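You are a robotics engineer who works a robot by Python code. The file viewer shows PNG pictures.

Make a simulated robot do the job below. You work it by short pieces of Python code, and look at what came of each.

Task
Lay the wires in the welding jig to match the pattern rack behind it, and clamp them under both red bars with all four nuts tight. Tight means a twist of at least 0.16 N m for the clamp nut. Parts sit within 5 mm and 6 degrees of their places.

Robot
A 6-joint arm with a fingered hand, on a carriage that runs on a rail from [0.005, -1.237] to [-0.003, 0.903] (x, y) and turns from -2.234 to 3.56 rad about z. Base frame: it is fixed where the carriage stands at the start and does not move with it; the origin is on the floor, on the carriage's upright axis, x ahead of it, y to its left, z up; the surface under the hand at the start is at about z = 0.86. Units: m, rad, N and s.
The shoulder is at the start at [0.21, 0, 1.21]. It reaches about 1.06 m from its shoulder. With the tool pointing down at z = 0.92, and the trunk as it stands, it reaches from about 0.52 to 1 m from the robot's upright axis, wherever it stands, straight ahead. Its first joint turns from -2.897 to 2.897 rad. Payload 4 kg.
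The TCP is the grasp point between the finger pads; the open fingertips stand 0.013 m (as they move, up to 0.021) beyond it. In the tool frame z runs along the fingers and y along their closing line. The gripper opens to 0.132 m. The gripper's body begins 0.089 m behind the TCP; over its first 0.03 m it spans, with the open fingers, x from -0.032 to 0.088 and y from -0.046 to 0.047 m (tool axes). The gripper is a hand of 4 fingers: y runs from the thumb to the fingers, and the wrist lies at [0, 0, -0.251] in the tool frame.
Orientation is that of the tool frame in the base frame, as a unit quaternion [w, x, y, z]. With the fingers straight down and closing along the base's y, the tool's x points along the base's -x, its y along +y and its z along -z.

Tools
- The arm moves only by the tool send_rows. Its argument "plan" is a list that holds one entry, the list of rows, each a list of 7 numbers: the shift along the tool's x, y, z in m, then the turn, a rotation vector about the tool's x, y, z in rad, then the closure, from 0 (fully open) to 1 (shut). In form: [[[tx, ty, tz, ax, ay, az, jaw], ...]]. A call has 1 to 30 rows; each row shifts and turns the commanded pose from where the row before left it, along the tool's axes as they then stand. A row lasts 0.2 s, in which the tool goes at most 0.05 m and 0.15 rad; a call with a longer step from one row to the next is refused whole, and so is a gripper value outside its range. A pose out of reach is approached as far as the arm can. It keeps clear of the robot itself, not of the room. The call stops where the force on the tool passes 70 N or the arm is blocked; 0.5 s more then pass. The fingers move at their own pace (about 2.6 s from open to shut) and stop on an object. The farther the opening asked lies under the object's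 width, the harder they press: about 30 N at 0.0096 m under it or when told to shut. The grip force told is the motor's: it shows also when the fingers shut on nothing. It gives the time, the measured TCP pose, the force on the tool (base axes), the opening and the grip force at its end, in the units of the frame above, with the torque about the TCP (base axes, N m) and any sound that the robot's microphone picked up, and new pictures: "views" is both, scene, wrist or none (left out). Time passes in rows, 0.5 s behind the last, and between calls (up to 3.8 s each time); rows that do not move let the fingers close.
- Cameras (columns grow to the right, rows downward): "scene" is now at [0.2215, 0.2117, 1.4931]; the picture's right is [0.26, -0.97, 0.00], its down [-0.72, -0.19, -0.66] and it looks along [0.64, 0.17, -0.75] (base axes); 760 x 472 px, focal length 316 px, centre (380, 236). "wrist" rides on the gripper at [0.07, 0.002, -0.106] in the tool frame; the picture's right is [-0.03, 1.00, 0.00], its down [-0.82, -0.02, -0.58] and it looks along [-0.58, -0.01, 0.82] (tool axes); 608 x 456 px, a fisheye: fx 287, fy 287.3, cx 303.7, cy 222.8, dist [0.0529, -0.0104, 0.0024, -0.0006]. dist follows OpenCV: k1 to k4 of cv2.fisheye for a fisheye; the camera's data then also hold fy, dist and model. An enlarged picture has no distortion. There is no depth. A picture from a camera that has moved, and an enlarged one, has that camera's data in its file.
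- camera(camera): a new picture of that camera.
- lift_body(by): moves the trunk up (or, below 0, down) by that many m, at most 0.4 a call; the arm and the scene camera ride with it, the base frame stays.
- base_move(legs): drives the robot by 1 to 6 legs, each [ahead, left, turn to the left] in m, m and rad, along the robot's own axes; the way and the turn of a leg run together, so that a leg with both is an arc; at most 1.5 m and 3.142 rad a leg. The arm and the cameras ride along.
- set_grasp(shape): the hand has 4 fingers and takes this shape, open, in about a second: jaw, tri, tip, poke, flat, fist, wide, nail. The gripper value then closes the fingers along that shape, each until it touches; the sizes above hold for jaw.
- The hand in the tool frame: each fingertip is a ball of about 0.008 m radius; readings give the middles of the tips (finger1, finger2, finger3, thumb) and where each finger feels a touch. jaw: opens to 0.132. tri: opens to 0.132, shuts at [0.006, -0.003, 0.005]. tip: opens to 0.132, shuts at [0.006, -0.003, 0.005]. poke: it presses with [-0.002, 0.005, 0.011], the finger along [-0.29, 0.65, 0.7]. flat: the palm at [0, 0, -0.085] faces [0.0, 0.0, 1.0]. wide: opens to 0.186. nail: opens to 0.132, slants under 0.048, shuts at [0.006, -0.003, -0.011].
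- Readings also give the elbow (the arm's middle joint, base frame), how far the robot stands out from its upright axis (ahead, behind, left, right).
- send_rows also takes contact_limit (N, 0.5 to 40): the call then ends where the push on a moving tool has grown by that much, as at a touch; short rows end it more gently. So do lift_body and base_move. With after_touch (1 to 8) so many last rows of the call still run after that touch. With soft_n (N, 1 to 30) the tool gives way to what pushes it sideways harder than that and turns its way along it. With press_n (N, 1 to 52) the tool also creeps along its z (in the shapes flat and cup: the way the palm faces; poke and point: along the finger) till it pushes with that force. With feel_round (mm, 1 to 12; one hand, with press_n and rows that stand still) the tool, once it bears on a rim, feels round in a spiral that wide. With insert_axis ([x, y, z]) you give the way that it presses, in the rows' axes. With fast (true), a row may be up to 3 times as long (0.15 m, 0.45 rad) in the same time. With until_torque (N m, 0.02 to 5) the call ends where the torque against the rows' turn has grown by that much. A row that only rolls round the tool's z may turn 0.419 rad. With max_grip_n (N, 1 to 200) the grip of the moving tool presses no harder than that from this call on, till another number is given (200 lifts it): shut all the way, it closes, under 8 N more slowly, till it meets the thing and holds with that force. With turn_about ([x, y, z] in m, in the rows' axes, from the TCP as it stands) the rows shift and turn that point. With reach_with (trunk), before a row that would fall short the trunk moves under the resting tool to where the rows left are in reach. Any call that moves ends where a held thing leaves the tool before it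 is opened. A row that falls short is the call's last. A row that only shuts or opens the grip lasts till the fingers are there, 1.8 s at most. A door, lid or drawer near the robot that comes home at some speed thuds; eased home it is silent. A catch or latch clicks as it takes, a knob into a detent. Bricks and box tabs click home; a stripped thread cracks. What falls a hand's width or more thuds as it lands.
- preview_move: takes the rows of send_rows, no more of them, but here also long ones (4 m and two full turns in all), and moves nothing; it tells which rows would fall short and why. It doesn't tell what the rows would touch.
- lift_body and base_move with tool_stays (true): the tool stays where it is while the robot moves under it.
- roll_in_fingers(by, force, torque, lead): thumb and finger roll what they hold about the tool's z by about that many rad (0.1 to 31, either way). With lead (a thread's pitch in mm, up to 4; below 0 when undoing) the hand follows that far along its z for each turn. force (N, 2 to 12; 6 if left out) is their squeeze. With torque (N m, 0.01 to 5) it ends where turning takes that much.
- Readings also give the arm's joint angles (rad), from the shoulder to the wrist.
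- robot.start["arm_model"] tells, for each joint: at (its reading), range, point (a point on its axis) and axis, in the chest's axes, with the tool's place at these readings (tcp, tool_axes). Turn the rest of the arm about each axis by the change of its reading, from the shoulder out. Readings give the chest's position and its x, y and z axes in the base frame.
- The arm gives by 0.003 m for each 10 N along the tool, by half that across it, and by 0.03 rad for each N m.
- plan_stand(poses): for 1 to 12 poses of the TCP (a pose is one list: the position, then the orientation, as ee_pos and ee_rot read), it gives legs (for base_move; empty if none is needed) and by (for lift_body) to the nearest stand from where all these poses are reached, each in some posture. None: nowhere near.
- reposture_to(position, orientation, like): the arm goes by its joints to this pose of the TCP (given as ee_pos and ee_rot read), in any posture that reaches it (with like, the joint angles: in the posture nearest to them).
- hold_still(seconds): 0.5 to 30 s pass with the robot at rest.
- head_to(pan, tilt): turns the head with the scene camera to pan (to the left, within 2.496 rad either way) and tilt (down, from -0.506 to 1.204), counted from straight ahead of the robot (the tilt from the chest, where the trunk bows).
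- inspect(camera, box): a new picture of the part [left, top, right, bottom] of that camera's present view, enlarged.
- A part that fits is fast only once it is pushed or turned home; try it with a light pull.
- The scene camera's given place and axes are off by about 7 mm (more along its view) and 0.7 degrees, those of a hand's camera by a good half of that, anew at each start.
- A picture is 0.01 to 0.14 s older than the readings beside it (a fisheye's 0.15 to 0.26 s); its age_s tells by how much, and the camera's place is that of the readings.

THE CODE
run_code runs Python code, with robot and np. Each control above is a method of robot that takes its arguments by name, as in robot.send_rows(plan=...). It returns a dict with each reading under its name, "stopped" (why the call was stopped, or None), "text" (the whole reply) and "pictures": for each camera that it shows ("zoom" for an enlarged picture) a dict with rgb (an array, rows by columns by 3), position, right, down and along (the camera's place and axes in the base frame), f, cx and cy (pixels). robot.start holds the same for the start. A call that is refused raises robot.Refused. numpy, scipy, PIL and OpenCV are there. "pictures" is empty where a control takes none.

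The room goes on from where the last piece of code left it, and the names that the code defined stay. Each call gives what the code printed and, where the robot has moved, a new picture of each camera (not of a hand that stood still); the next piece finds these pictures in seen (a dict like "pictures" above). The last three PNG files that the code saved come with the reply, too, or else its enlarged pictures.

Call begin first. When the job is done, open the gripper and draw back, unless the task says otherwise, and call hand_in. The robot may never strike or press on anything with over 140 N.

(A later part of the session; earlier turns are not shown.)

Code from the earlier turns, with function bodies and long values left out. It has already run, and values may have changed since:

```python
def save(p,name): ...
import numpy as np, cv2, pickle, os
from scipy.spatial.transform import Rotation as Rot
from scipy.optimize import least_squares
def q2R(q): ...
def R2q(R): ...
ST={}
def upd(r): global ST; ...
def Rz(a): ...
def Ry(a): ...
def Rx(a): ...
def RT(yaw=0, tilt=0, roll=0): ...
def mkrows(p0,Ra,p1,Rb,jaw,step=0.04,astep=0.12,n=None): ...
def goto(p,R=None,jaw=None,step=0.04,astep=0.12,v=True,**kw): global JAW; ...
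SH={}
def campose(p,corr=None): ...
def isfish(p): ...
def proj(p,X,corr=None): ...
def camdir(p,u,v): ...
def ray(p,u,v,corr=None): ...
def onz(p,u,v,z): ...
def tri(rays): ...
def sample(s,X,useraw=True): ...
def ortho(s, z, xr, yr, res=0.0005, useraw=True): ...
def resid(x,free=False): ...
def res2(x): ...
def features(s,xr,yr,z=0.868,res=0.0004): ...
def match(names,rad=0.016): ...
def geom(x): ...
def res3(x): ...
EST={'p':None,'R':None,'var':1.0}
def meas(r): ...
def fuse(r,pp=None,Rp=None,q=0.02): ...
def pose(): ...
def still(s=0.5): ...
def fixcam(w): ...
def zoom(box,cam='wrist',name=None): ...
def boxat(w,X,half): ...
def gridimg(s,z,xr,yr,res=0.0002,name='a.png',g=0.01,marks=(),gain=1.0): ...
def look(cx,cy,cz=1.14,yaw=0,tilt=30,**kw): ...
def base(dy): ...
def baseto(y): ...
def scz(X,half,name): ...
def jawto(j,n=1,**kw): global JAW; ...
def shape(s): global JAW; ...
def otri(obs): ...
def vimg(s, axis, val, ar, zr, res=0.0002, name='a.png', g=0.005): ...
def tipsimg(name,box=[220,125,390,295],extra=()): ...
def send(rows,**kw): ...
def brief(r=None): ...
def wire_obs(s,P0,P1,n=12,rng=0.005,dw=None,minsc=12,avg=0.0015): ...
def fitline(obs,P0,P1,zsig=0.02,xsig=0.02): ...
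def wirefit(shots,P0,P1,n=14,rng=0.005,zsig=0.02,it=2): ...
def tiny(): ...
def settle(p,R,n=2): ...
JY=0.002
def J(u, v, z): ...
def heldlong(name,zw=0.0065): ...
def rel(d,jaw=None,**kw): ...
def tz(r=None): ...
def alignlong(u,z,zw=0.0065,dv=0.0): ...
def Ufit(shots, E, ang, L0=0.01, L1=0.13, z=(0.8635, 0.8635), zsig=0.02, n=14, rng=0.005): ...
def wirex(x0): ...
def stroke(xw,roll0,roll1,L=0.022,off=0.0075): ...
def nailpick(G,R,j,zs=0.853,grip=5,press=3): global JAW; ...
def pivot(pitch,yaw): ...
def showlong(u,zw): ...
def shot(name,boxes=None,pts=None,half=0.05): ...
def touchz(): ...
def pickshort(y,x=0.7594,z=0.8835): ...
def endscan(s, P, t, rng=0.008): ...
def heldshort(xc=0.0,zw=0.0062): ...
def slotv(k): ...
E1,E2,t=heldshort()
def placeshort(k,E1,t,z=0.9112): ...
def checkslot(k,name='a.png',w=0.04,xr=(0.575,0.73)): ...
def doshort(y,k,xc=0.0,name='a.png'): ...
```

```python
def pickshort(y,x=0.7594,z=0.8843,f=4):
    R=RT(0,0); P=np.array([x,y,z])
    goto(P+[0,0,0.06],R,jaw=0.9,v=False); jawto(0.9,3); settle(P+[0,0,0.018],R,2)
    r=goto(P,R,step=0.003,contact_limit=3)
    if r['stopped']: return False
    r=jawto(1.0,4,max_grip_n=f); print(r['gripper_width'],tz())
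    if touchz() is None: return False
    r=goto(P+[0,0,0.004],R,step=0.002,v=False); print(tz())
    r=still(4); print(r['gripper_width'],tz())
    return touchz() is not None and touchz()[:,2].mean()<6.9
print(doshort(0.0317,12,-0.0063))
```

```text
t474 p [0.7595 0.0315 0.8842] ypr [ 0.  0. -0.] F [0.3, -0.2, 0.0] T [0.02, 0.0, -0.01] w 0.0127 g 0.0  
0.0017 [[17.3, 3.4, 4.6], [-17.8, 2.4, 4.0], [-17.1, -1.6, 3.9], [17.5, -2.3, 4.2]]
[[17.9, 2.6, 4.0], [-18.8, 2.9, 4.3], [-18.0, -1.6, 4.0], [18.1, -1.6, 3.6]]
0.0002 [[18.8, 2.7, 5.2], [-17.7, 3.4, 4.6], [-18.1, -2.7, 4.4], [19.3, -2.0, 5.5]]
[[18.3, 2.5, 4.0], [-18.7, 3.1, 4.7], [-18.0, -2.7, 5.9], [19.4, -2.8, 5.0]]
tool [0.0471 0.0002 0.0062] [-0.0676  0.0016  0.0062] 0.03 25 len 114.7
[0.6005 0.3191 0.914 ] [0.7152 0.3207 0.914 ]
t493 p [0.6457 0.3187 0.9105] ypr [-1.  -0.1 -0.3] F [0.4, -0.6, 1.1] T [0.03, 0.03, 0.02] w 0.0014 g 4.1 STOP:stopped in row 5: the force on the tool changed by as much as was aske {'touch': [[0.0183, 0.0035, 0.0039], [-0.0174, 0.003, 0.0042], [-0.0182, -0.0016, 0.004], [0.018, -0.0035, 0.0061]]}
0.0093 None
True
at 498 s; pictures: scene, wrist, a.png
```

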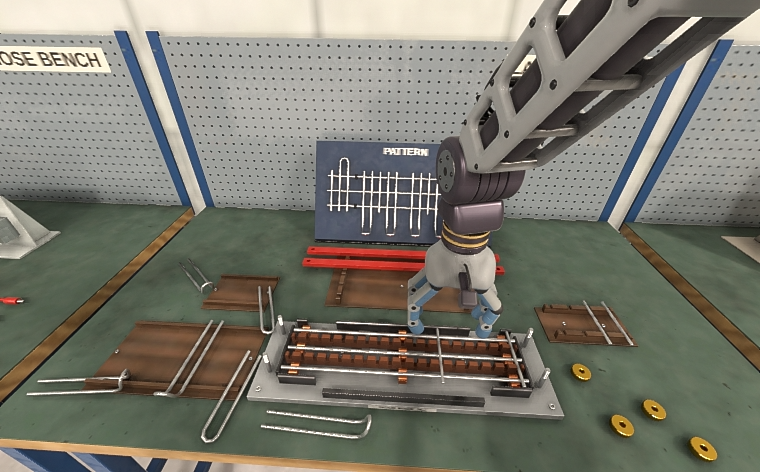

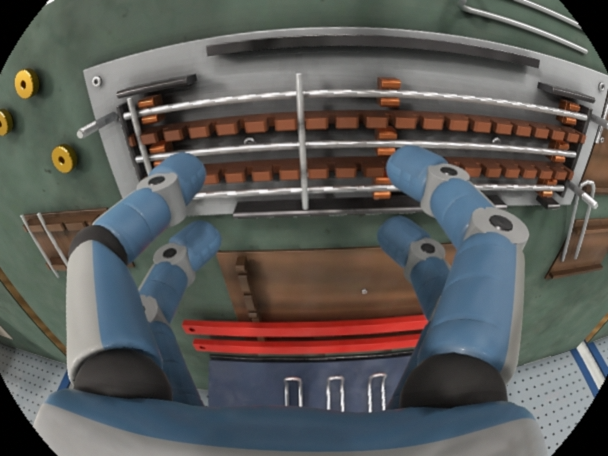

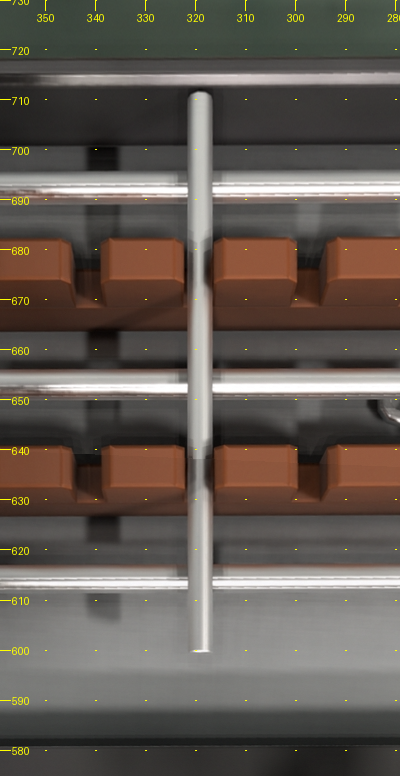

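```python
pickshort.__defaults__=(0.7594,0.8846,4)
print(doshort(-0.0084,6,0.0))
```

```text
t506 p [ 0.7595 -0.0084  0.8847] ypr [ 0.  0. -0.] F [-0.1, 0.3, 0.6] T [-0.04, -0.03, -0.01] w 0.0123 g 0.0  
0.0 [[18.3, 2.5, 5.8], [-18.2, 3.0, 6.1], [-18.0, -1.6, 5.3], [17.6, -2.3, 6.4]]
[[18.9, 3.2, 5.6], [-18.2, 3.6, 6.1], [-19.4, -2.3, 5.4], [18.5, -1.5, 5.4]]
0.0 [[19.1, 3.2, 5.7], [-18.4, 2.7, 5.7], [-19.5, -2.2, 5.0], [18.2, -2.1, 5.7]]
[[18.9, 3.3, 6.0], [-18.1, 2.5, 6.1], [-19.9, -2.6, 5.6], [18.5, -1.6, 6.6]]
tool [0.0541 0.0019 0.0062] [-0.0577 -0.0005  0.0062] 0.17 23 len 111.8
[0.5994 0.4529 0.9137] [0.7112 0.4507 0.9139]
t526 p [0.6529 0.4501 0.9114] ypr [ 1.3 -0.1 -0.1] F [-0.5, 0.2, 0.2] T [-0.01, 0.04, 0.02] w 0.0 g 4.5  {'touch': [[0.0187, 0.0028, 0.0061], [-0.018, 0.002, 0.0063], [-0.0187, -0.0021, 0.0052], [0.0199, -0.0025, 0.0075]]}
0.0098 [None, None, None, [17.5, -15.1, 14.0]]
True
at 531 s; pictures: scene, wrist, a.png
```

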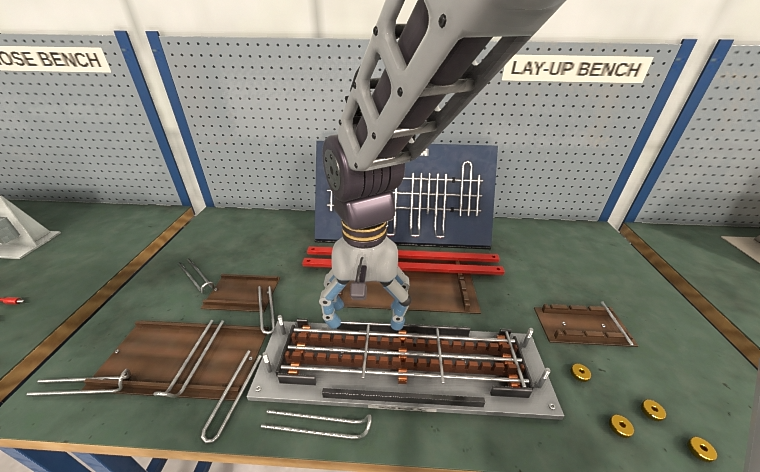

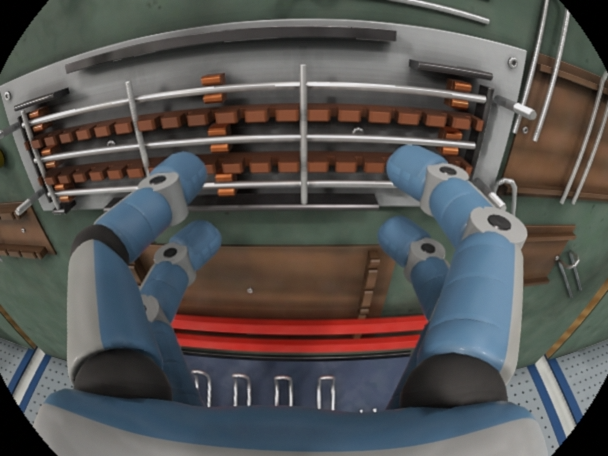

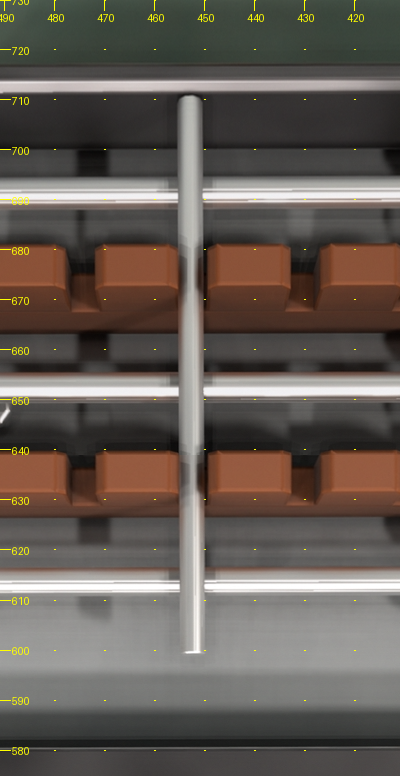

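```python
print(doshort(-0.0484,0,0.0))
```

```text
t539 p [ 0.7592 -0.0484  0.8846] ypr [-0.  0.  0.] F [-0.2, 0.2, 0.0] T [0.0, -0.01, -0.02] w 0.013 g 0.1  
0.0019 [[18.6, 2.0, 5.1], [-18.1, 1.7, 5.0], [-18.5, -3.1, 6.0], [17.4, -3.0, 4.3]]
[[18.2, 2.1, 5.1], [-17.5, 1.9, 5.2], [-17.5, -2.5, 5.2], [17.2, -3.3, 4.5]]
0.0019 [[17.7, 2.0, 5.6], [-18.4, 1.5, 4.7], [-18.0, -2.8, 4.7], [18.3, -3.1, 5.2]]
[[18.1, 2.5, 5.2], [-18.8, 2.3, 5.0], [-18.8, -3.1, 4.7], [18.7, -2.7, 5.3]]
tool [0.0535 0.0001 0.0062] [-0.06   -0.0005  0.0062] 0.06 24 len 113.5
[0.6    0.5832 0.9138] [0.7135 0.5828 0.9138]
t561 p [0.6522 0.5833 0.9113] ypr [0.4 0.  0. ] F [0.6, 0.3, -0.5] T [-0.01, 0.02, 0.03] w 0.0019 g 3.8  {'touch': [[0.017, 0.0023, 0.0051], [-0.0179, 0.0016, 0.0047], [-0.0178, -0.0027, 0.0042], [0.0176, -0.0028, 0.0055]]}
0.0085 None
True
at 566 s; pictures: scene, wrist, a.png
```

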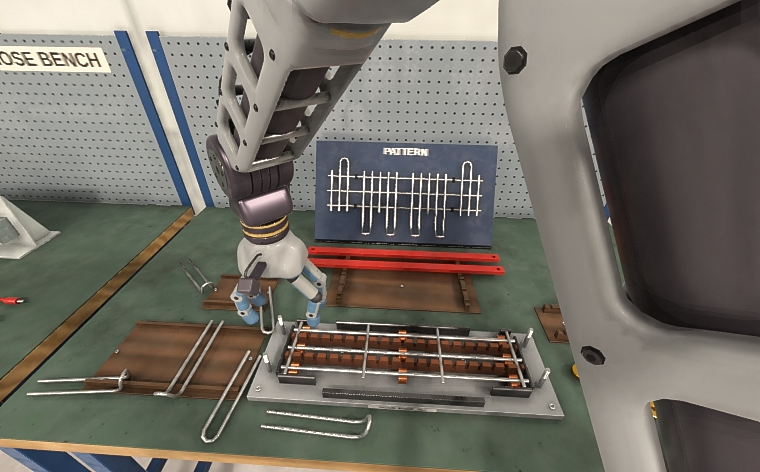

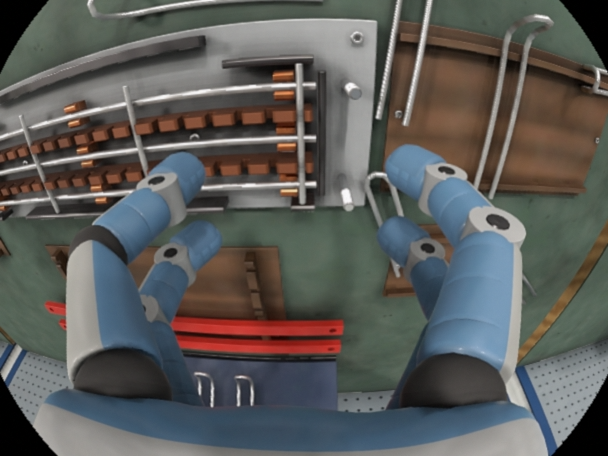

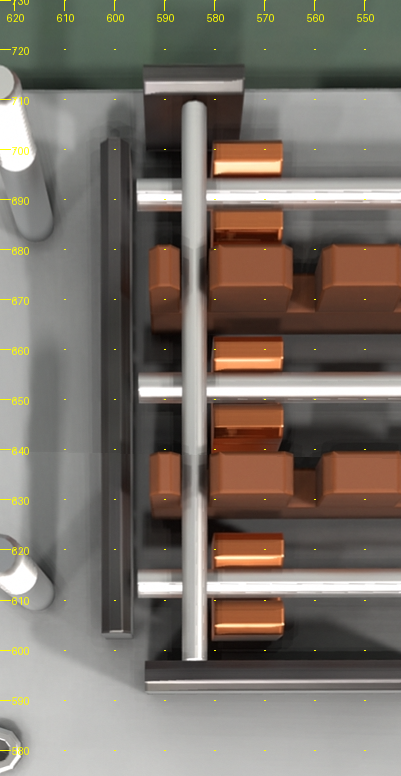

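```python
goto([0.68,0.40,1.03],RT(0,0),jaw=0,v=False)
baseto(0.52)
shape('nail')
goto([0.64,0.759,0.99],RT(0,10),v=False); settle([0.64,0.759,0.99],RT(0,10),1)
shot('H1',pts=[[0.58,0.759,0.8755],[0.68,0.759,0.8755]],half=0.055)
E,t,y=Ufit(['H1','h1','h3b'],(0.711,0.759),0,z=(0.8755,0.8755)); print(E)
E,t,y=Ufit(['H1'],(0.711,0.759),0,z=(0.8755,0.8755),zsig=0.0002); print(E)
gridimg(SH['H1'],0.8755,(0.52,0.73),(0.72,0.80),res=0.0003,name='a.png',marks=[E]); print(ST['joint angles'])
```

```text
t569 p [0.6799 0.7029 1.0294] ypr [ 0.4 -0.1 -0.1] F [0.9, 0.6, -0.6] T [-0.05, -0.02, 0.02] w 0.132 g 0.1  
[-0.0025, 0.5193, 0.009]
leg [0.701  0.7704 0.8759] [0.581  0.77   0.8765] 0.29 42
leg [0.701  0.7484 0.876 ] [0.581  0.7481 0.8763] 0.29 42
yaw 0.2 pitch(ends up) -0.2 roll(left up) 0.0 spacing 21.9
[0.711  0.7594 0.8759]
leg [0.701  0.7686 0.8755] [0.581  0.7683 0.8755] 0.0 14
leg [0.701  0.7466 0.8755] [0.581  0.7464 0.8755] 0.0 14
yaw 0.1 pitch(ends up) -0.0 roll(left up) -0.0 spacing 22.0
[0.711  0.7576 0.8755]
[-0.52, 0.33, 0.0, 2.032, 0.112, 0.934, -1.117]
at 573 s; pictures: scene, wrist, a.png
```

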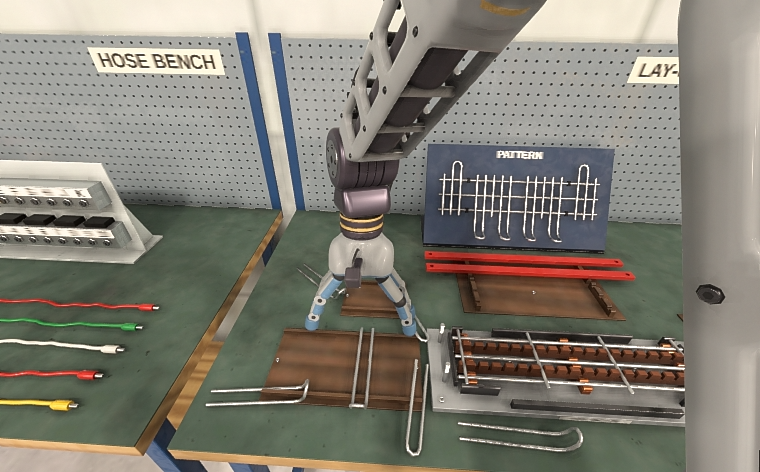

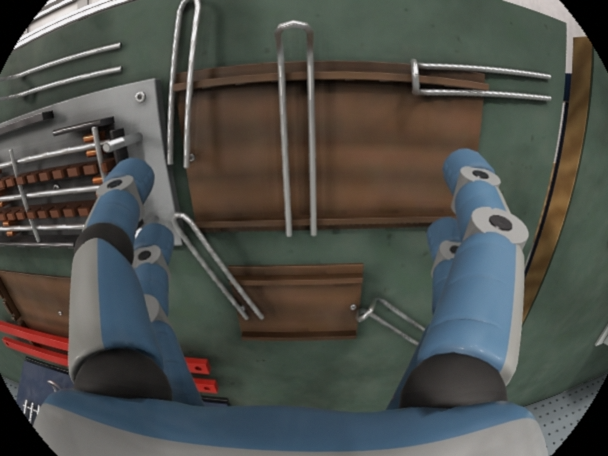

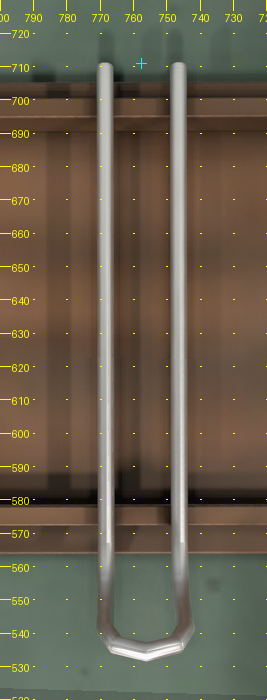

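```python
def Umodel(shots,E,t,y,L0=0.004,L1=0.125,n=24,rng=0.004,sig=(0.01,0.004,0.03,0.05,0.01),it=2):
    # E end midpoint, t toward the ends, y to the left ; params: dy,dz,yaw,pitch,roll
    for i in range(it):
        z=np.cross(t,y); obs=[]
        for sg in(1,-1):
            for k in shots: obs+=[(o[0],o[1],sg) for o in wire_obs(SH[k],E+sg*0.011*y-t*L0,E+sg*0.011*y-t*L1,n,rng if i==0 else 0.002)]
        O=np.array([o[0] for o in obs]);D=np.array([o[1] for o in obs]);S=np.array([o[2] for o in obs])[:,None]
        C0=E-t*0.08
        def mk(x):
            Q=Rot.from_rotvec(z*x[2]+y*x[3]+t*x[4]).as_matrix(); C=C0+y*x[0]+z*x[1]; return C+Q@t*0.08,Q@t,Q@y
        def f(x):
            E2,t2,y2=mk(x); nn=np.cross(D,t2); nn/=np.linalg.norm(nn,axis=1)[:,None]
            return np.concatenate([np.sum(nn*(O-E2-S*0.011*y2),1)/0.0002,x/np.array(sig)])
        s=least_squares(f,np.zeros(5),loss='soft_l1',x_scale=0.001); E,t,y=mk(s.x)
    es=[]
    for k in shots[:1]:
        o=campose(SH[k]['raw'])[0]; d=E-o; along=d@t; perp=np.linalg.norm(d-t*along); off=0.0025*abs(along)/perp
        for sg in(1,-1): es.append((endscan(SH[k],E+sg*0.011*y+t*off,t,0.006)-E)@t-off)
    print('U fit res %.2f n %d ends'%(np.median(np.abs(s.fun[:-5]))*0.2,len(obs)),np.round(np.array(es)*1000,1))
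    return E+t*np.mean(es),t,y
def heldU(Lg,sgn=-1,zw=-0.005):
    # Lg: distance from the TCP to the leg ends; sgn=-1: ends toward the tool's -x
    p,R=pose(); t=R[:,0]*sgn; y=np.cross(-R[:,2],t); E=p+t*Lg+R[:,2]*zw
    shot('hu',pts=[p+R@np.array([a,0,zw]) for a in np.linspace(sgn*(Lg-0.012),sgn*(Lg-0.125),4)],half=0.03)
    E,t,y=Umodel(['hu'],E,t,y)
    print('tool E',R.T@(E-p),'yaw %.1f pitch %.1f roll %.1f'%(np.degrees(np.arctan2(t[1],t[0])),np.degrees(np.arcsin(t[2])),np.degrees(np.arcsin(y[2]))),'E',E)
    return E,t,y
R=RT(0.15,0); P=np.array([0.616,0.7584,0.868])
goto(P+[0,0,0.07],R,jaw=0.71,v=False); jawto(0.71,2); goto(P+[0,0,0.03],R,step=0.015,v=False); settle(P+[0,0,0.025],R,1)
r=goto(P,R,step=0.003,contact_limit=3)
if not r['stopped']:
    r=jawto(1.0,5,max_grip_n=6); print(r['gripper_width'],tz())
    r=goto(P+[0,0,0.008],R,step=0.003,v=False); print(tz())
    r=still(3); print(r['gripper_width'],r['mean force'],tz())
    E,t,y=heldU(0.094)
tiny()
```

```text
t579 p [0.6177 0.7603 0.8686] ypr [ 0.   0.1 -0.1] F [-0.1, -0.7, 0.2] T [0.0, -0.01, 0.03] w 0.0391 g 0.1  
0.0221 [[17.8, 12.0, -8.1], [-18.3, 12.4, -7.9], [-17.5, -14.1, -8.2], [17.6, -15.0, -7.8]]
[[16.1, 11.3, -6.0], [-20.7, 11.5, -5.3], [-17.0, -14.1, -6.2], [20.9, -15.0, -4.2]]
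0.0214 [0.06, -0.07, -0.64] [[16.6, 10.6, -6.4], [-20.8, 12.0, -5.7], [-17.2, -13.8, -6.2], [21.3, -15.2, -5.5]]
U fit res 0.02 n 41 ends [ 4.3 -1. ]
tool E [-0.0956  0.0014 -0.0044] yaw 1.2 pitch -0.2 roll -0.0 E [0.711  0.7591 0.8801]
at 586 s; pictures: scene, wrist, t.png
```

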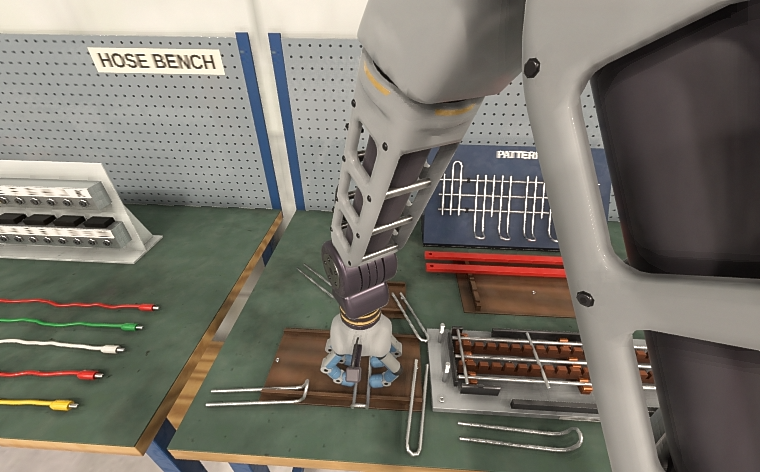

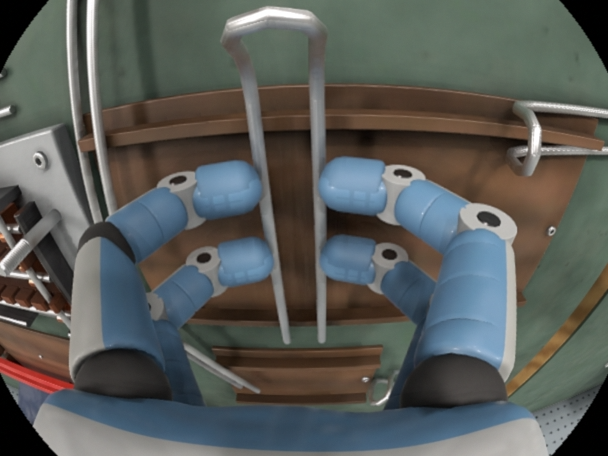

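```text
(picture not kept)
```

```python
def fuse(r,pp=None,Rp=None,q=0.02):
    pm,Rm=meas(r)
    if pp is None or r['stopped'] or np.linalg.norm(pm-pp)>0.0042 or Rot.from_matrix(Rp.T@Rm).magnitude()>0.015:
        EST.update(p=pm,R=Rm,var=1.0); return
    v=EST['var']+q; k=v/(v+1)
    EST.update(p=pp+k*(pm-pp),R=Rp@Rot.from_rotvec(k*Rot.from_matrix(Rp.T@Rm).as_rotvec()).as_matrix(),var=v*(1-k))
def utop(name,E,t,y,L=0.168,h=0.0325):
    z=np.cross(t,y); C=E-t*L+z*h; s=SH[name]; out=[]
    for o,d,f,a,sc in wire_obs(s,C-y*0.004,C+y*0.004,n=7,rng=0.007,avg=0.0005,minsc=5):
        X=o+d*((C-o)@z)/(d@z); out.append((X-C)@t)
    print('utop',np.round(np.array(out)*1000,1)); return np.median(out) if out else None
def heldhook(Lg=0.094,zw=-0.0048):
    p,R=pose(); t=-R[:,0]; y=np.cross(-R[:,2],t); E0=p+t*Lg+R[:,2]*zw
    shot('hu',pts=[p+R@np.array([a,0,zw]) for a in np.linspace(-(Lg-0.012),-(Lg-0.125),4)]+[p+R@np.array([0.168-Lg,0,zw-0.03])],half=0.028)
    E,t,y=Umodel(['hu'],E0,t,y); E=E+t*((E0-E)@t)
    d=utop('hu',E,t,y); E=E+t*(d or 0)
    print('tool E',R.T@(E-p),'yaw %.1f pitch %.1f roll %.1f'%(np.degrees(np.arctan2(t[1],t[0])),np.degrees(np.arcsin(t[2])),np.degrees(np.arcsin(y[2]))),'E',E)
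    return E,t,y
print('ref',utop('H1',np.array([0.710,0.7576,0.8755]),np.array([1.,0,0]),np.array([0,1.,0])))
R=RT(np.degrees(JY),0); v=(slotv(13)+slotv(14))/2
rel([0,0,0.065],step=0.01,v=False)
r=goto(J(0.054-0.094,v,0.94),R,step=0.015,v=False); print(tz())
goto(J(0.054-0.094,v,0.908),R,step=0.005,contact_limit=3,v=False); settle(J(0.054-0.094,v,0.905),R,1)
E,t,y=heldhook(); y0=J(0,v,0)[1]
gridimg(SH['hu'],0.896,(0.52,0.74),(y0-0.045,y0+0.045),res=0.00025,name='a.png',marks=[E+y*0.011,E-y*0.011]+[J(u,v+d,0.896) for u in(-0.02,0.02) for d in(-0.011,0.011)]); print(ST['joint angles'])
```

```text
utop []
ref None
[[15.3, 11.5, -5.3], [-19.6, 11.5, -4.7], [-16.1, -12.7, -5.5], [21.1, -13.5, -5.8]]
U fit res 0.09 n 43 ends [-1.4 -1.1]
utop []
tool E [-0.094   0.0014 -0.0048] yaw 1.4 pitch 0.9 roll 0.0 E [0.7079 0.2876 0.9097]
[0.627, 0.38, 0.0, 2.265, 0.0, 0.496, -2.189]
at 598 s; pictures: scene, wrist, a.png
```

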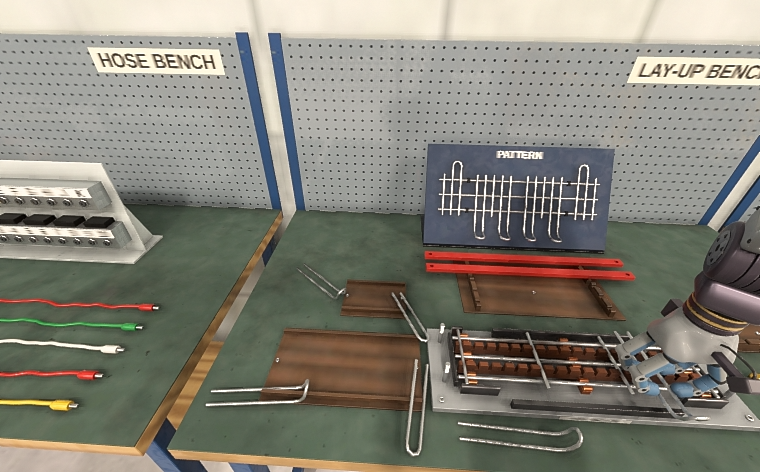

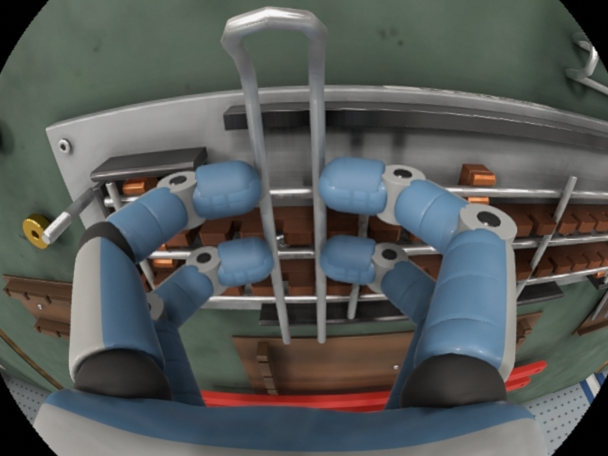

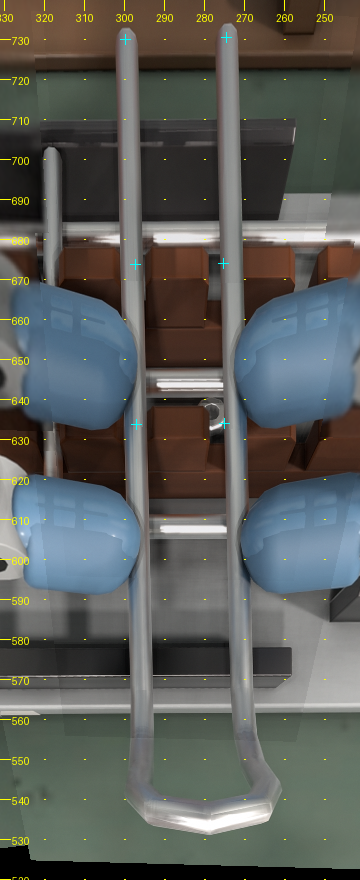

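```python
def placeU(E,t,Et,tt,z=0.8938,jopen=0.74,release=True):
    p,R=pose(); ax=np.cross(t,tt); Q=Rot.from_rotvec(ax/np.linalg.norm(ax)*np.arcsin(np.linalg.norm(ax))).as_matrix()
    En=p+Q@(E-p); pn=p+np.array([Et[0]-En[0],Et[1]-En[1],0]); pn[2]=z+0.005
    goto(pn,Q@R,step=0.003,astep=0.02,v=False); still(0.5); pn[2]=z
    r=goto(pn,Q@R,step=0.001,contact_limit=2.5)
    if touchz() is None: print('LOST'); return False
    if release:
        r=jawto(jopen,3); print(r['gripper_width'],tz())
        rel([0,0,0.015],step=0.005,v=False); rel([0,0,0.07],jaw=0.4,v=False)
    return True
TJ=np.array([np.cos(JY),np.sin(JY),0])
placeU(E,t,J(0.054,v,0),TJ)
def checkU(v,name='a.png',xr=(0.52,0.73)):
    y0=J(0,v,0)[1]; goto([np.mean(xr)+0.02,y0,1.0],RT(0,15),v=False)
    shot('ck',pts=[[x,y0,0.89] for x in np.arange(xr[0]+0.05,xr[1],0.11)],half=0.065)
    return gridimg(SH['ck'],0.889,xr,(y0-0.05,y0+0.05),res=0.00025,name=name)
checkU(v); _=scz(J(-0.03,v,0.89),0.07,'b.png')
```

```text
t601 p [0.614  0.2866 0.8938] ypr [-1.2  0.9 -0. ] F [-0.2, 0.4, -0.4] T [0.02, -0.02, -0.01] w 0.0209 g 5.8  {'touch': [[0.0159, 0.0124, -0.006], [-0.0215, 0.0126, -0.0056], [-0.0159, -0.0133, -0.0046], [0.0221, -0.0147, -0.0058]]}
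0.0335 [None, [-22.9, 20.0, -3.5], None, None]
at 607 s; pictures: scene, wrist, a.png, b.png
```

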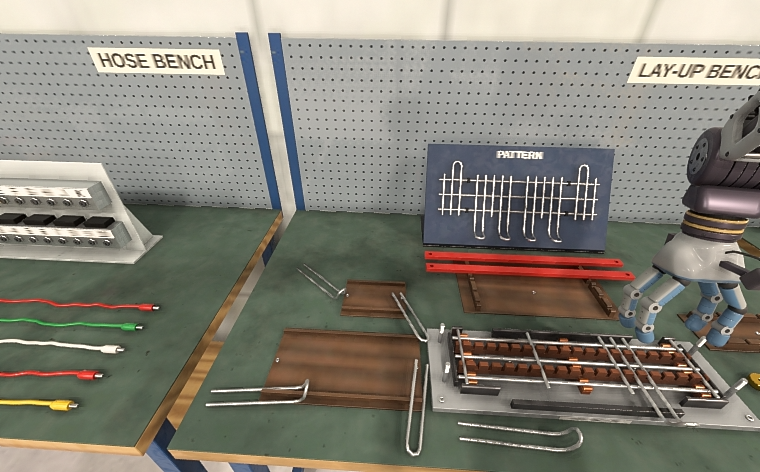

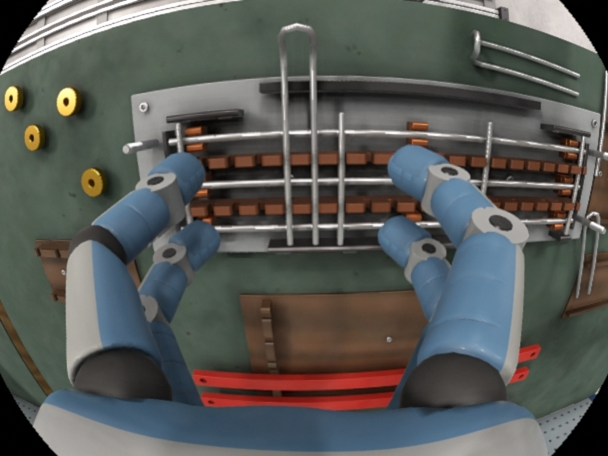

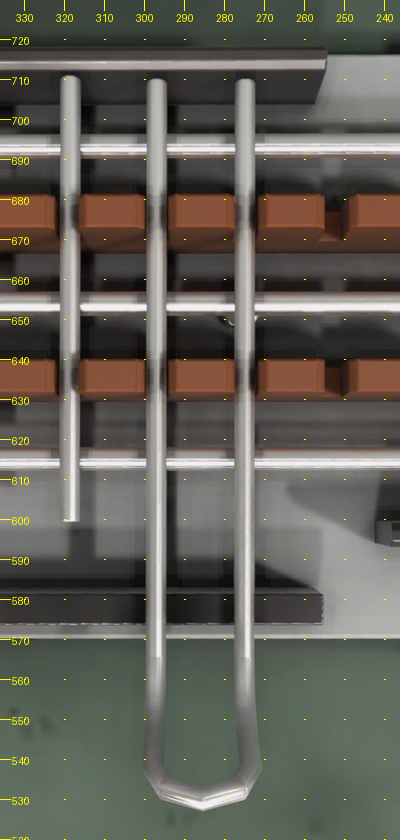

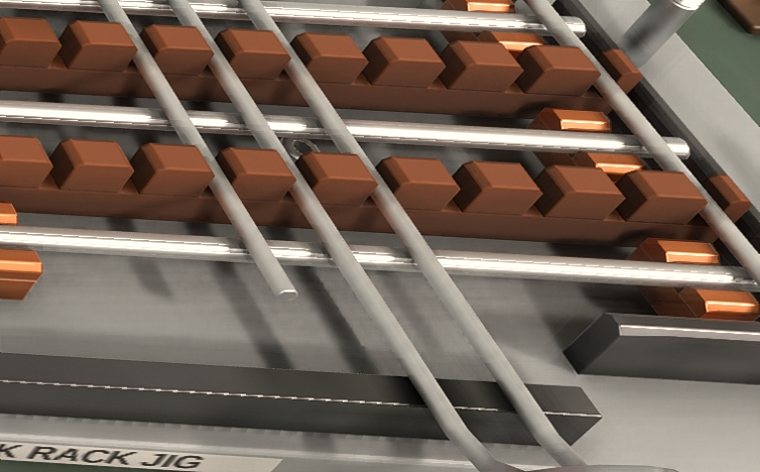

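```python
goto([0.66,0.50,1.03],RT(0,0),jaw=0,v=False)
baseto(0.2)
shape('jaw')
goto([0.56,0.52,1.0],RT(0,12),v=False); settle([0.56,0.52,1.0],RT(0,12),2); print(ST['joint angles'])
shot('H2',pts=[[0.54,0.47,0.8635],[0.54,0.57,0.8635]],half=0.065)
E,t,y=Ufit(['H2'],(0.540,0.601),90,zsig=0.0002); print(E)
gridimg(SH['H2'],0.8635,(0.475,0.60),(0.41,0.69),res=0.00025,name='a.png',marks=[E])
```

```text
t610 p [0.6614 0.1839 1.0292] ypr [ 0.4 -0.2  0.1] F [0.7, -1.5, 0.0] T [0.0, -0.02, -0.03] w 0.1318 g 0.1  
[-0.0004, 0.2004, 0.009]
[-0.75, 0.295, 0.0, 2.059, 0.175, 0.946, -0.923]
leg [0.5259 0.591  0.8635] [0.5202 0.471  0.8635] 0.03 14
leg [0.5478 0.591  0.8635] [0.5421 0.4711 0.8635] 0.02 12
yaw 87.3 pitch(ends up) 0.0 roll(left up) -0.0 spacing 21.8
[0.5374 0.601  0.8635]
at 616 s; pictures: scene, wrist, a.png
```

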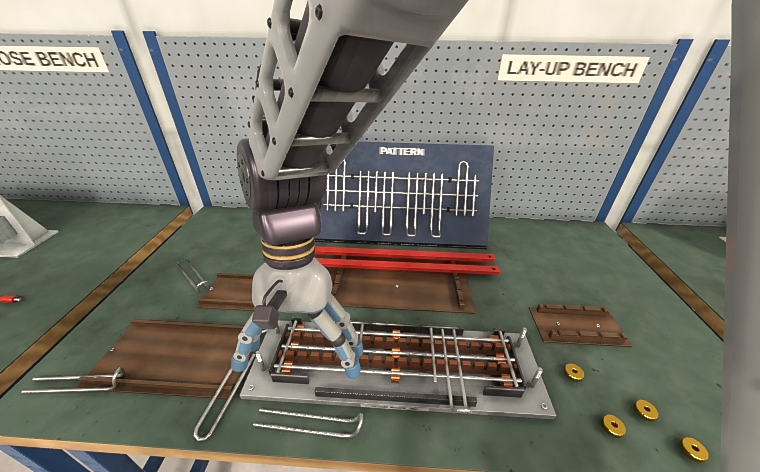

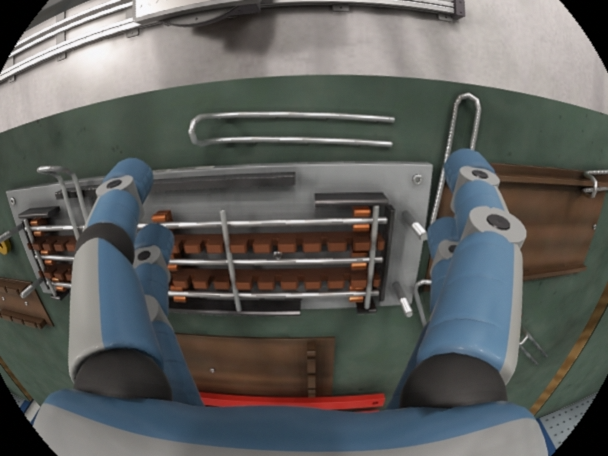

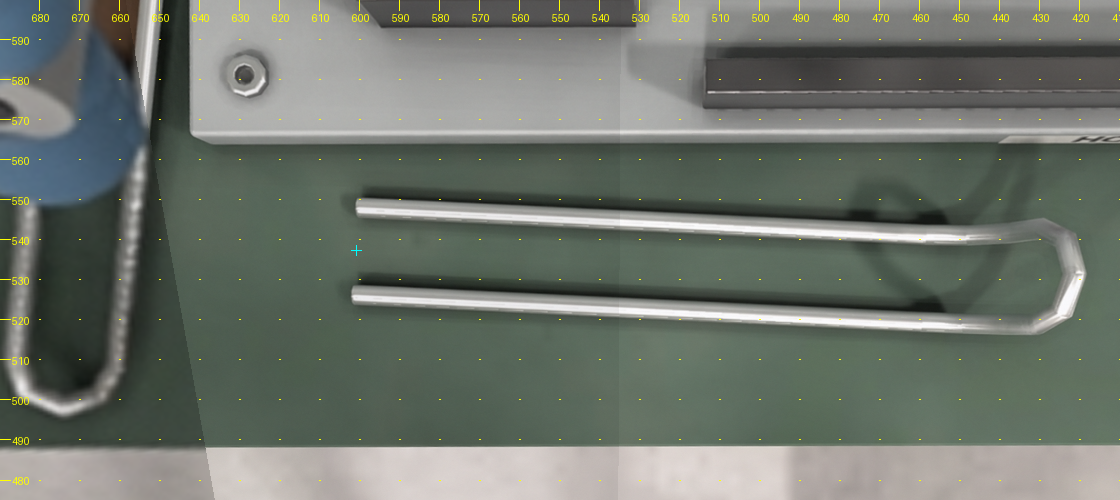

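```python
R=RT(-2.7,0); P=np.array([0.5332-0.018,0.513,0.8767])
goto(P+[0,0,0.06],R,jaw=0.72,v=False); jawto(0.72,2); goto(P+[0,0,0.025],R,step=0.012,v=False,contact_limit=3); settle(P+[0,0,0.02],R,1)
r=goto(P,R,step=0.002,contact_limit=2.5); print(tz(),ST['joint angles'])
tipsimg('a.png',box=[180,100,430,350])
```

```text
t624 p [0.5151 0.5131 0.8768] ypr [-2.7  0.   0. ] F [0.3, -0.5, -0.8] T [0.0, -0.01, 0.0] w 0.0374 g 0.1  
None [-0.909, 0.412, 0.0, 2.342, 0.007, 0.387, -0.606]
at 624 s; pictures: scene, wrist, a.png
```

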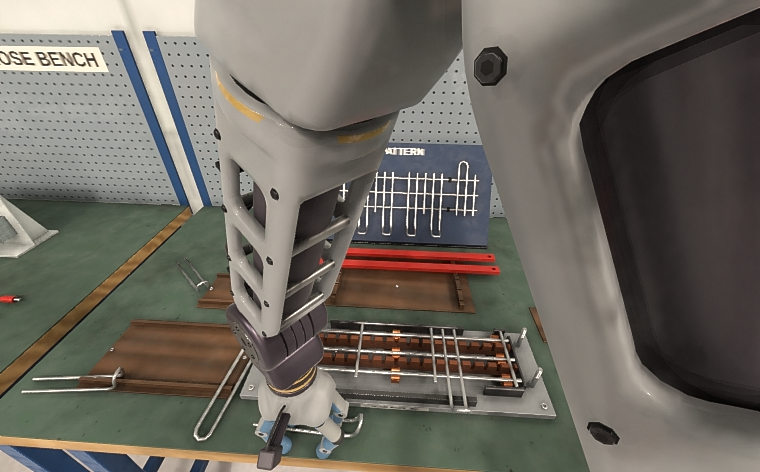

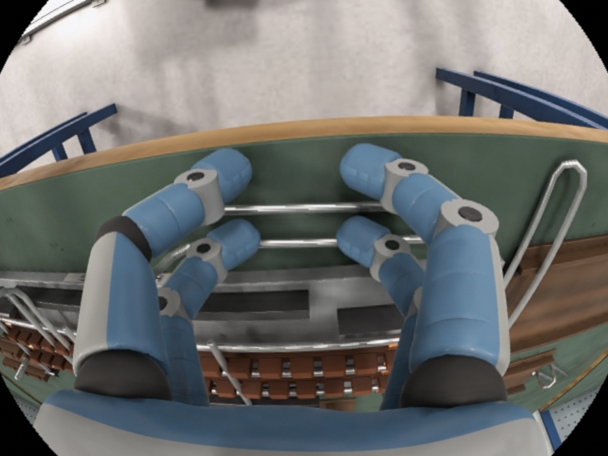

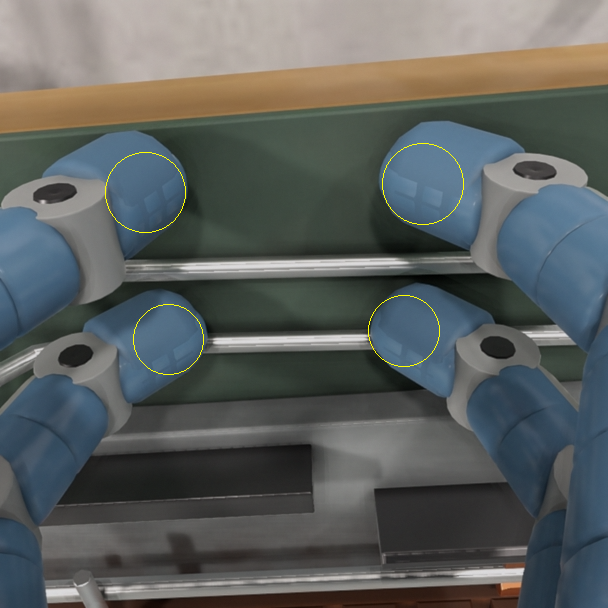

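```python
r=goto(P+[-0.023,0,0],RT(-0.5,0),step=0.002,contact_limit=5); print(tz())
rel([0.001,0,0.02],step=0.005,v=False)
goto([0.54,0.52,0.99],RT(0,12),jaw=0.2,v=False); settle([0.54,0.52,0.99],RT(0,12),2)
shot('H2',pts=[[0.52,0.47,0.8635],[0.52,0.57,0.8635]],half=0.065)
E,t,y=Ufit(['H2'],(0.513,0.601),89.5,zsig=0.0002); print(E)
gridimg(SH['H2'],0.8635,(0.475,0.60),(0.41,0.65),res=0.00025,name='a.png',marks=[E])
```

```text
t627 p [0.4923 0.513  0.8768] ypr [-0.5 -0.   0. ] F [-0.1, 0.3, 0.5] T [0.0, -0.01, 0.0] w 0.0374 g 0.1  
None
leg [0.505  0.5911 0.8635] [0.5044 0.4711 0.8635] 0.0 14
leg [0.5268 0.5909 0.8635] [0.5263 0.4709 0.8635] 0.0 14
yaw 89.8 pitch(ends up) -0.0 roll(left up) -0.0 spacing 21.8
[0.5159 0.601  0.8635]
at 632 s; pictures: scene, wrist, a.png
```

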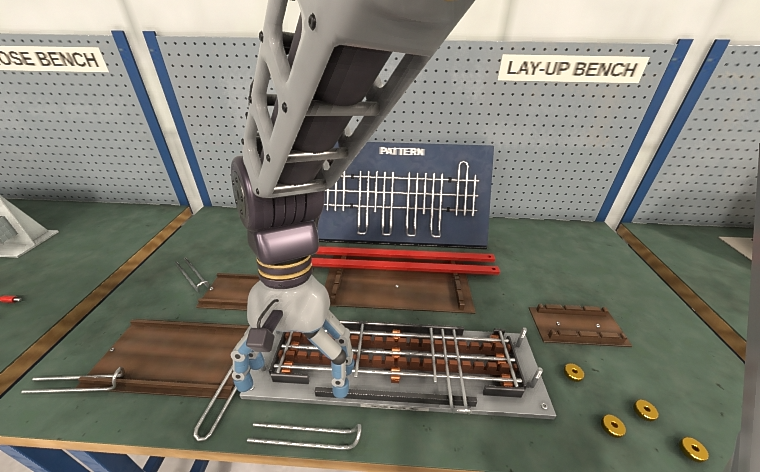

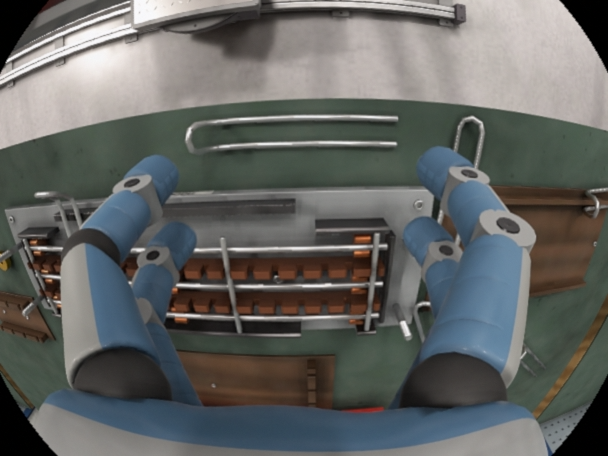

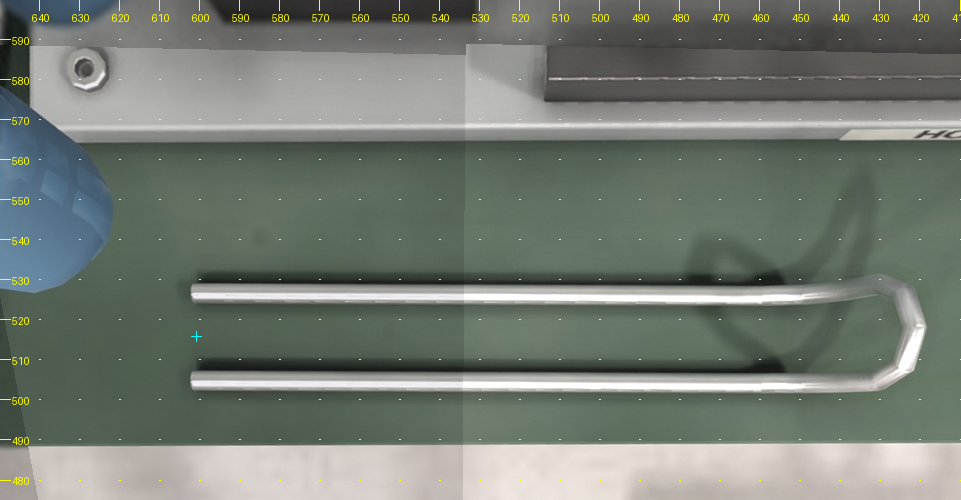

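```python
R=RT(-0.3,0); P=np.array([0.4973,0.513,0.8767])
goto(P+[0,0,0.06],R,jaw=0.72,v=False); jawto(0.72,2); goto(P+[0,0,0.025],R,step=0.012,v=False,contact_limit=3); settle(P+[0,0,0.02],R,1)
r=goto(P,R,step=0.002,contact_limit=2.5,v=False)
r=goto([0.4864,0.513,0.8767],R,step=0.002,contact_limit=5)
rel([0.001,0,0.02],step=0.005,v=False)
goto([0.52,0.52,1.0],RT(0,0),jaw=0.2,v=False)
shape('nail')
goto([0.51,0.525,0.99],RT(-90,15),v=False); settle([0.51,0.525,0.99],RT(-90,15),2); print(ST['joint angles'])
shot('H2',pts=[[0.51,0.47,0.8635],[0.51,0.57,0.8635]],half=0.065)
E,t,y=Ufit(['H2'],(0.5098,0.601),89.8,zsig=0.0002); print(E)
gridimg(SH['H2'],0.8635,(0.475,0.60),(0.41,0.63),res=0.00025,name='a.png',marks=[E])
```

```text
t642 p [0.4865 0.5131 0.8768] ypr [-0.3 -0.  -0. ] F [0.4, 0.0, 0.5] T [0.0, -0.02, 0.01] w 0.0375 g 0.1  
[-0.829, 0.098, 0.0, 2.391, 0.379, 0.482, 0.524]
leg [0.4986 0.591  0.8635] [0.498  0.471  0.8635] 0.0 14
leg [0.5205 0.591  0.8635] [0.5199 0.471  0.8635] 0.0 14
yaw 89.7 pitch(ends up) -0.0 roll(left up) -0.0 spacing 21.9
[0.5096 0.601  0.8635]
at 651 s; pictures: scene, wrist, a.png
```

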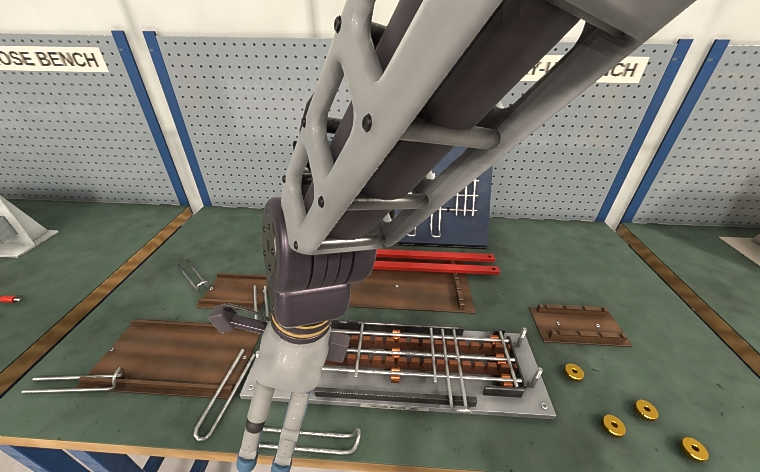

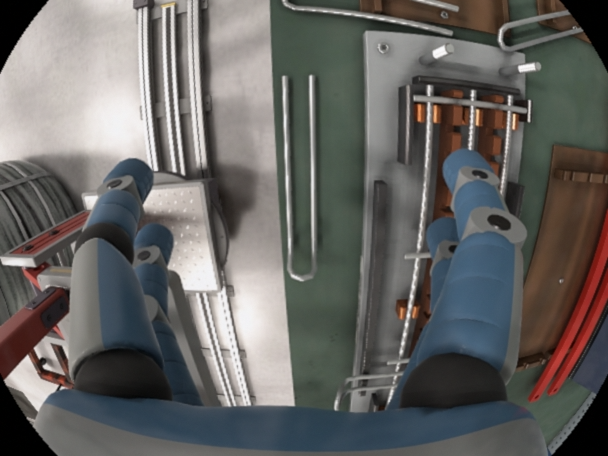

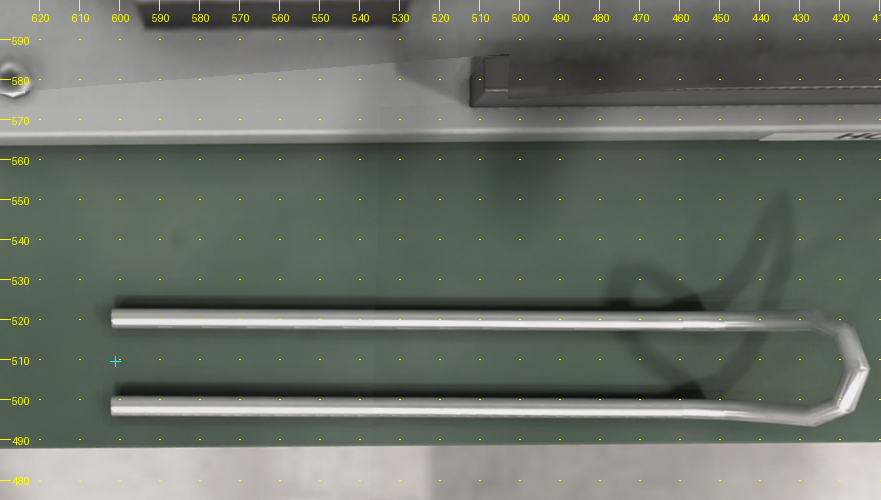

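```python
R=RT(-90.3,0); G=np.array([0.5095,0.5078,0])
goto(G+[0,0,0.94],R,jaw=0.77,v=False); jawto(0.77,2); print(ST['gripper_width'],ST['fingertips'])
goto(G+[0,0,0.905],R,step=0.01,v=False); settle(G+[0,0,0.905],R,1); goto(G+[0,0,0.88],R,step=0.005,contact_limit=3,v=False)
r=nailpick(G,R,0.77,grip=6)
if touchz() is not None:
    r=rel([0,0,0.01],step=0.004); r=still(2); print(r['mean force'],tz())
```

```text
0.0324 [[0.0177, 0.0225, -0.0111], [-0.0182, 0.0228, -0.0107], [-0.0177, -0.0223, -0.0106], [0.0179, -0.0284, -0.0089]]
t660 p [0.5095 0.5082 0.8575] ypr [-90.4  -0.1  -0.1] F [0.6, -0.1, 1.4] T [0.04, -0.05, -0.01] w 0.0311 g 0.0 STOP:stopped in row 14: the force on the tool changed by as much as was ask {'touch': [[0.0192, 0.0183, -0.0031], None, None, None]}
touch [[19.2, 18.3, -3.1], None, None, None]
t661 p [0.5094 0.5092 0.8564] ypr [-90.3   0.   -0.1] F [-0.1, -0.2, 1.9] T [0.01, -0.04, -0.03] w 0.031 g 0.0  {'mean force': [0.33, -0.3, 1.95], 'touch': [[0.019, 0.0181, -0.0031], None, None, [0.0192, -0.0174, -0.0038]]}
t662 p [0.5094 0.5093 0.8563] ypr [-90.3  -0.1  -0.1] F [0.6, 0.0, 2.5] T [-0.02, 0.05, -0.06] w 0.0227 g 5.5  {'mean force': [0.28, -0.14, 3.01], 'touch': [[0.0176, 0.0121, -0.0067], [-0.019, 0.0128, -0.0075], [-0.0182, -0.0126, -0.0078], [0.0187, -0.014, -0.0068]]}
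t664 p [0.5088 0.5089 0.8662] ypr [-90.4  -0.1  -0.2] F [0.2, 0.3, -0.9] T [0.0, -0.01, 0.01] w 0.0217 g 5.6  {'touch': [[0.0185, 0.0117, -0.0047], [-0.0198, 0.0132, -0.0047], [-0.0176, -0.0124, -0.0048], [0.0205, -0.0147, -0.0051]]}
[0.16, 0.05, -0.51] [[17.8, 12.2, -5.4], [-18.7, 13.3, -4.4], [-18.2, -12.5, -4.3], [20.4, -14.3, -4.6]]
at 666 s; pictures: scene, wrist
```

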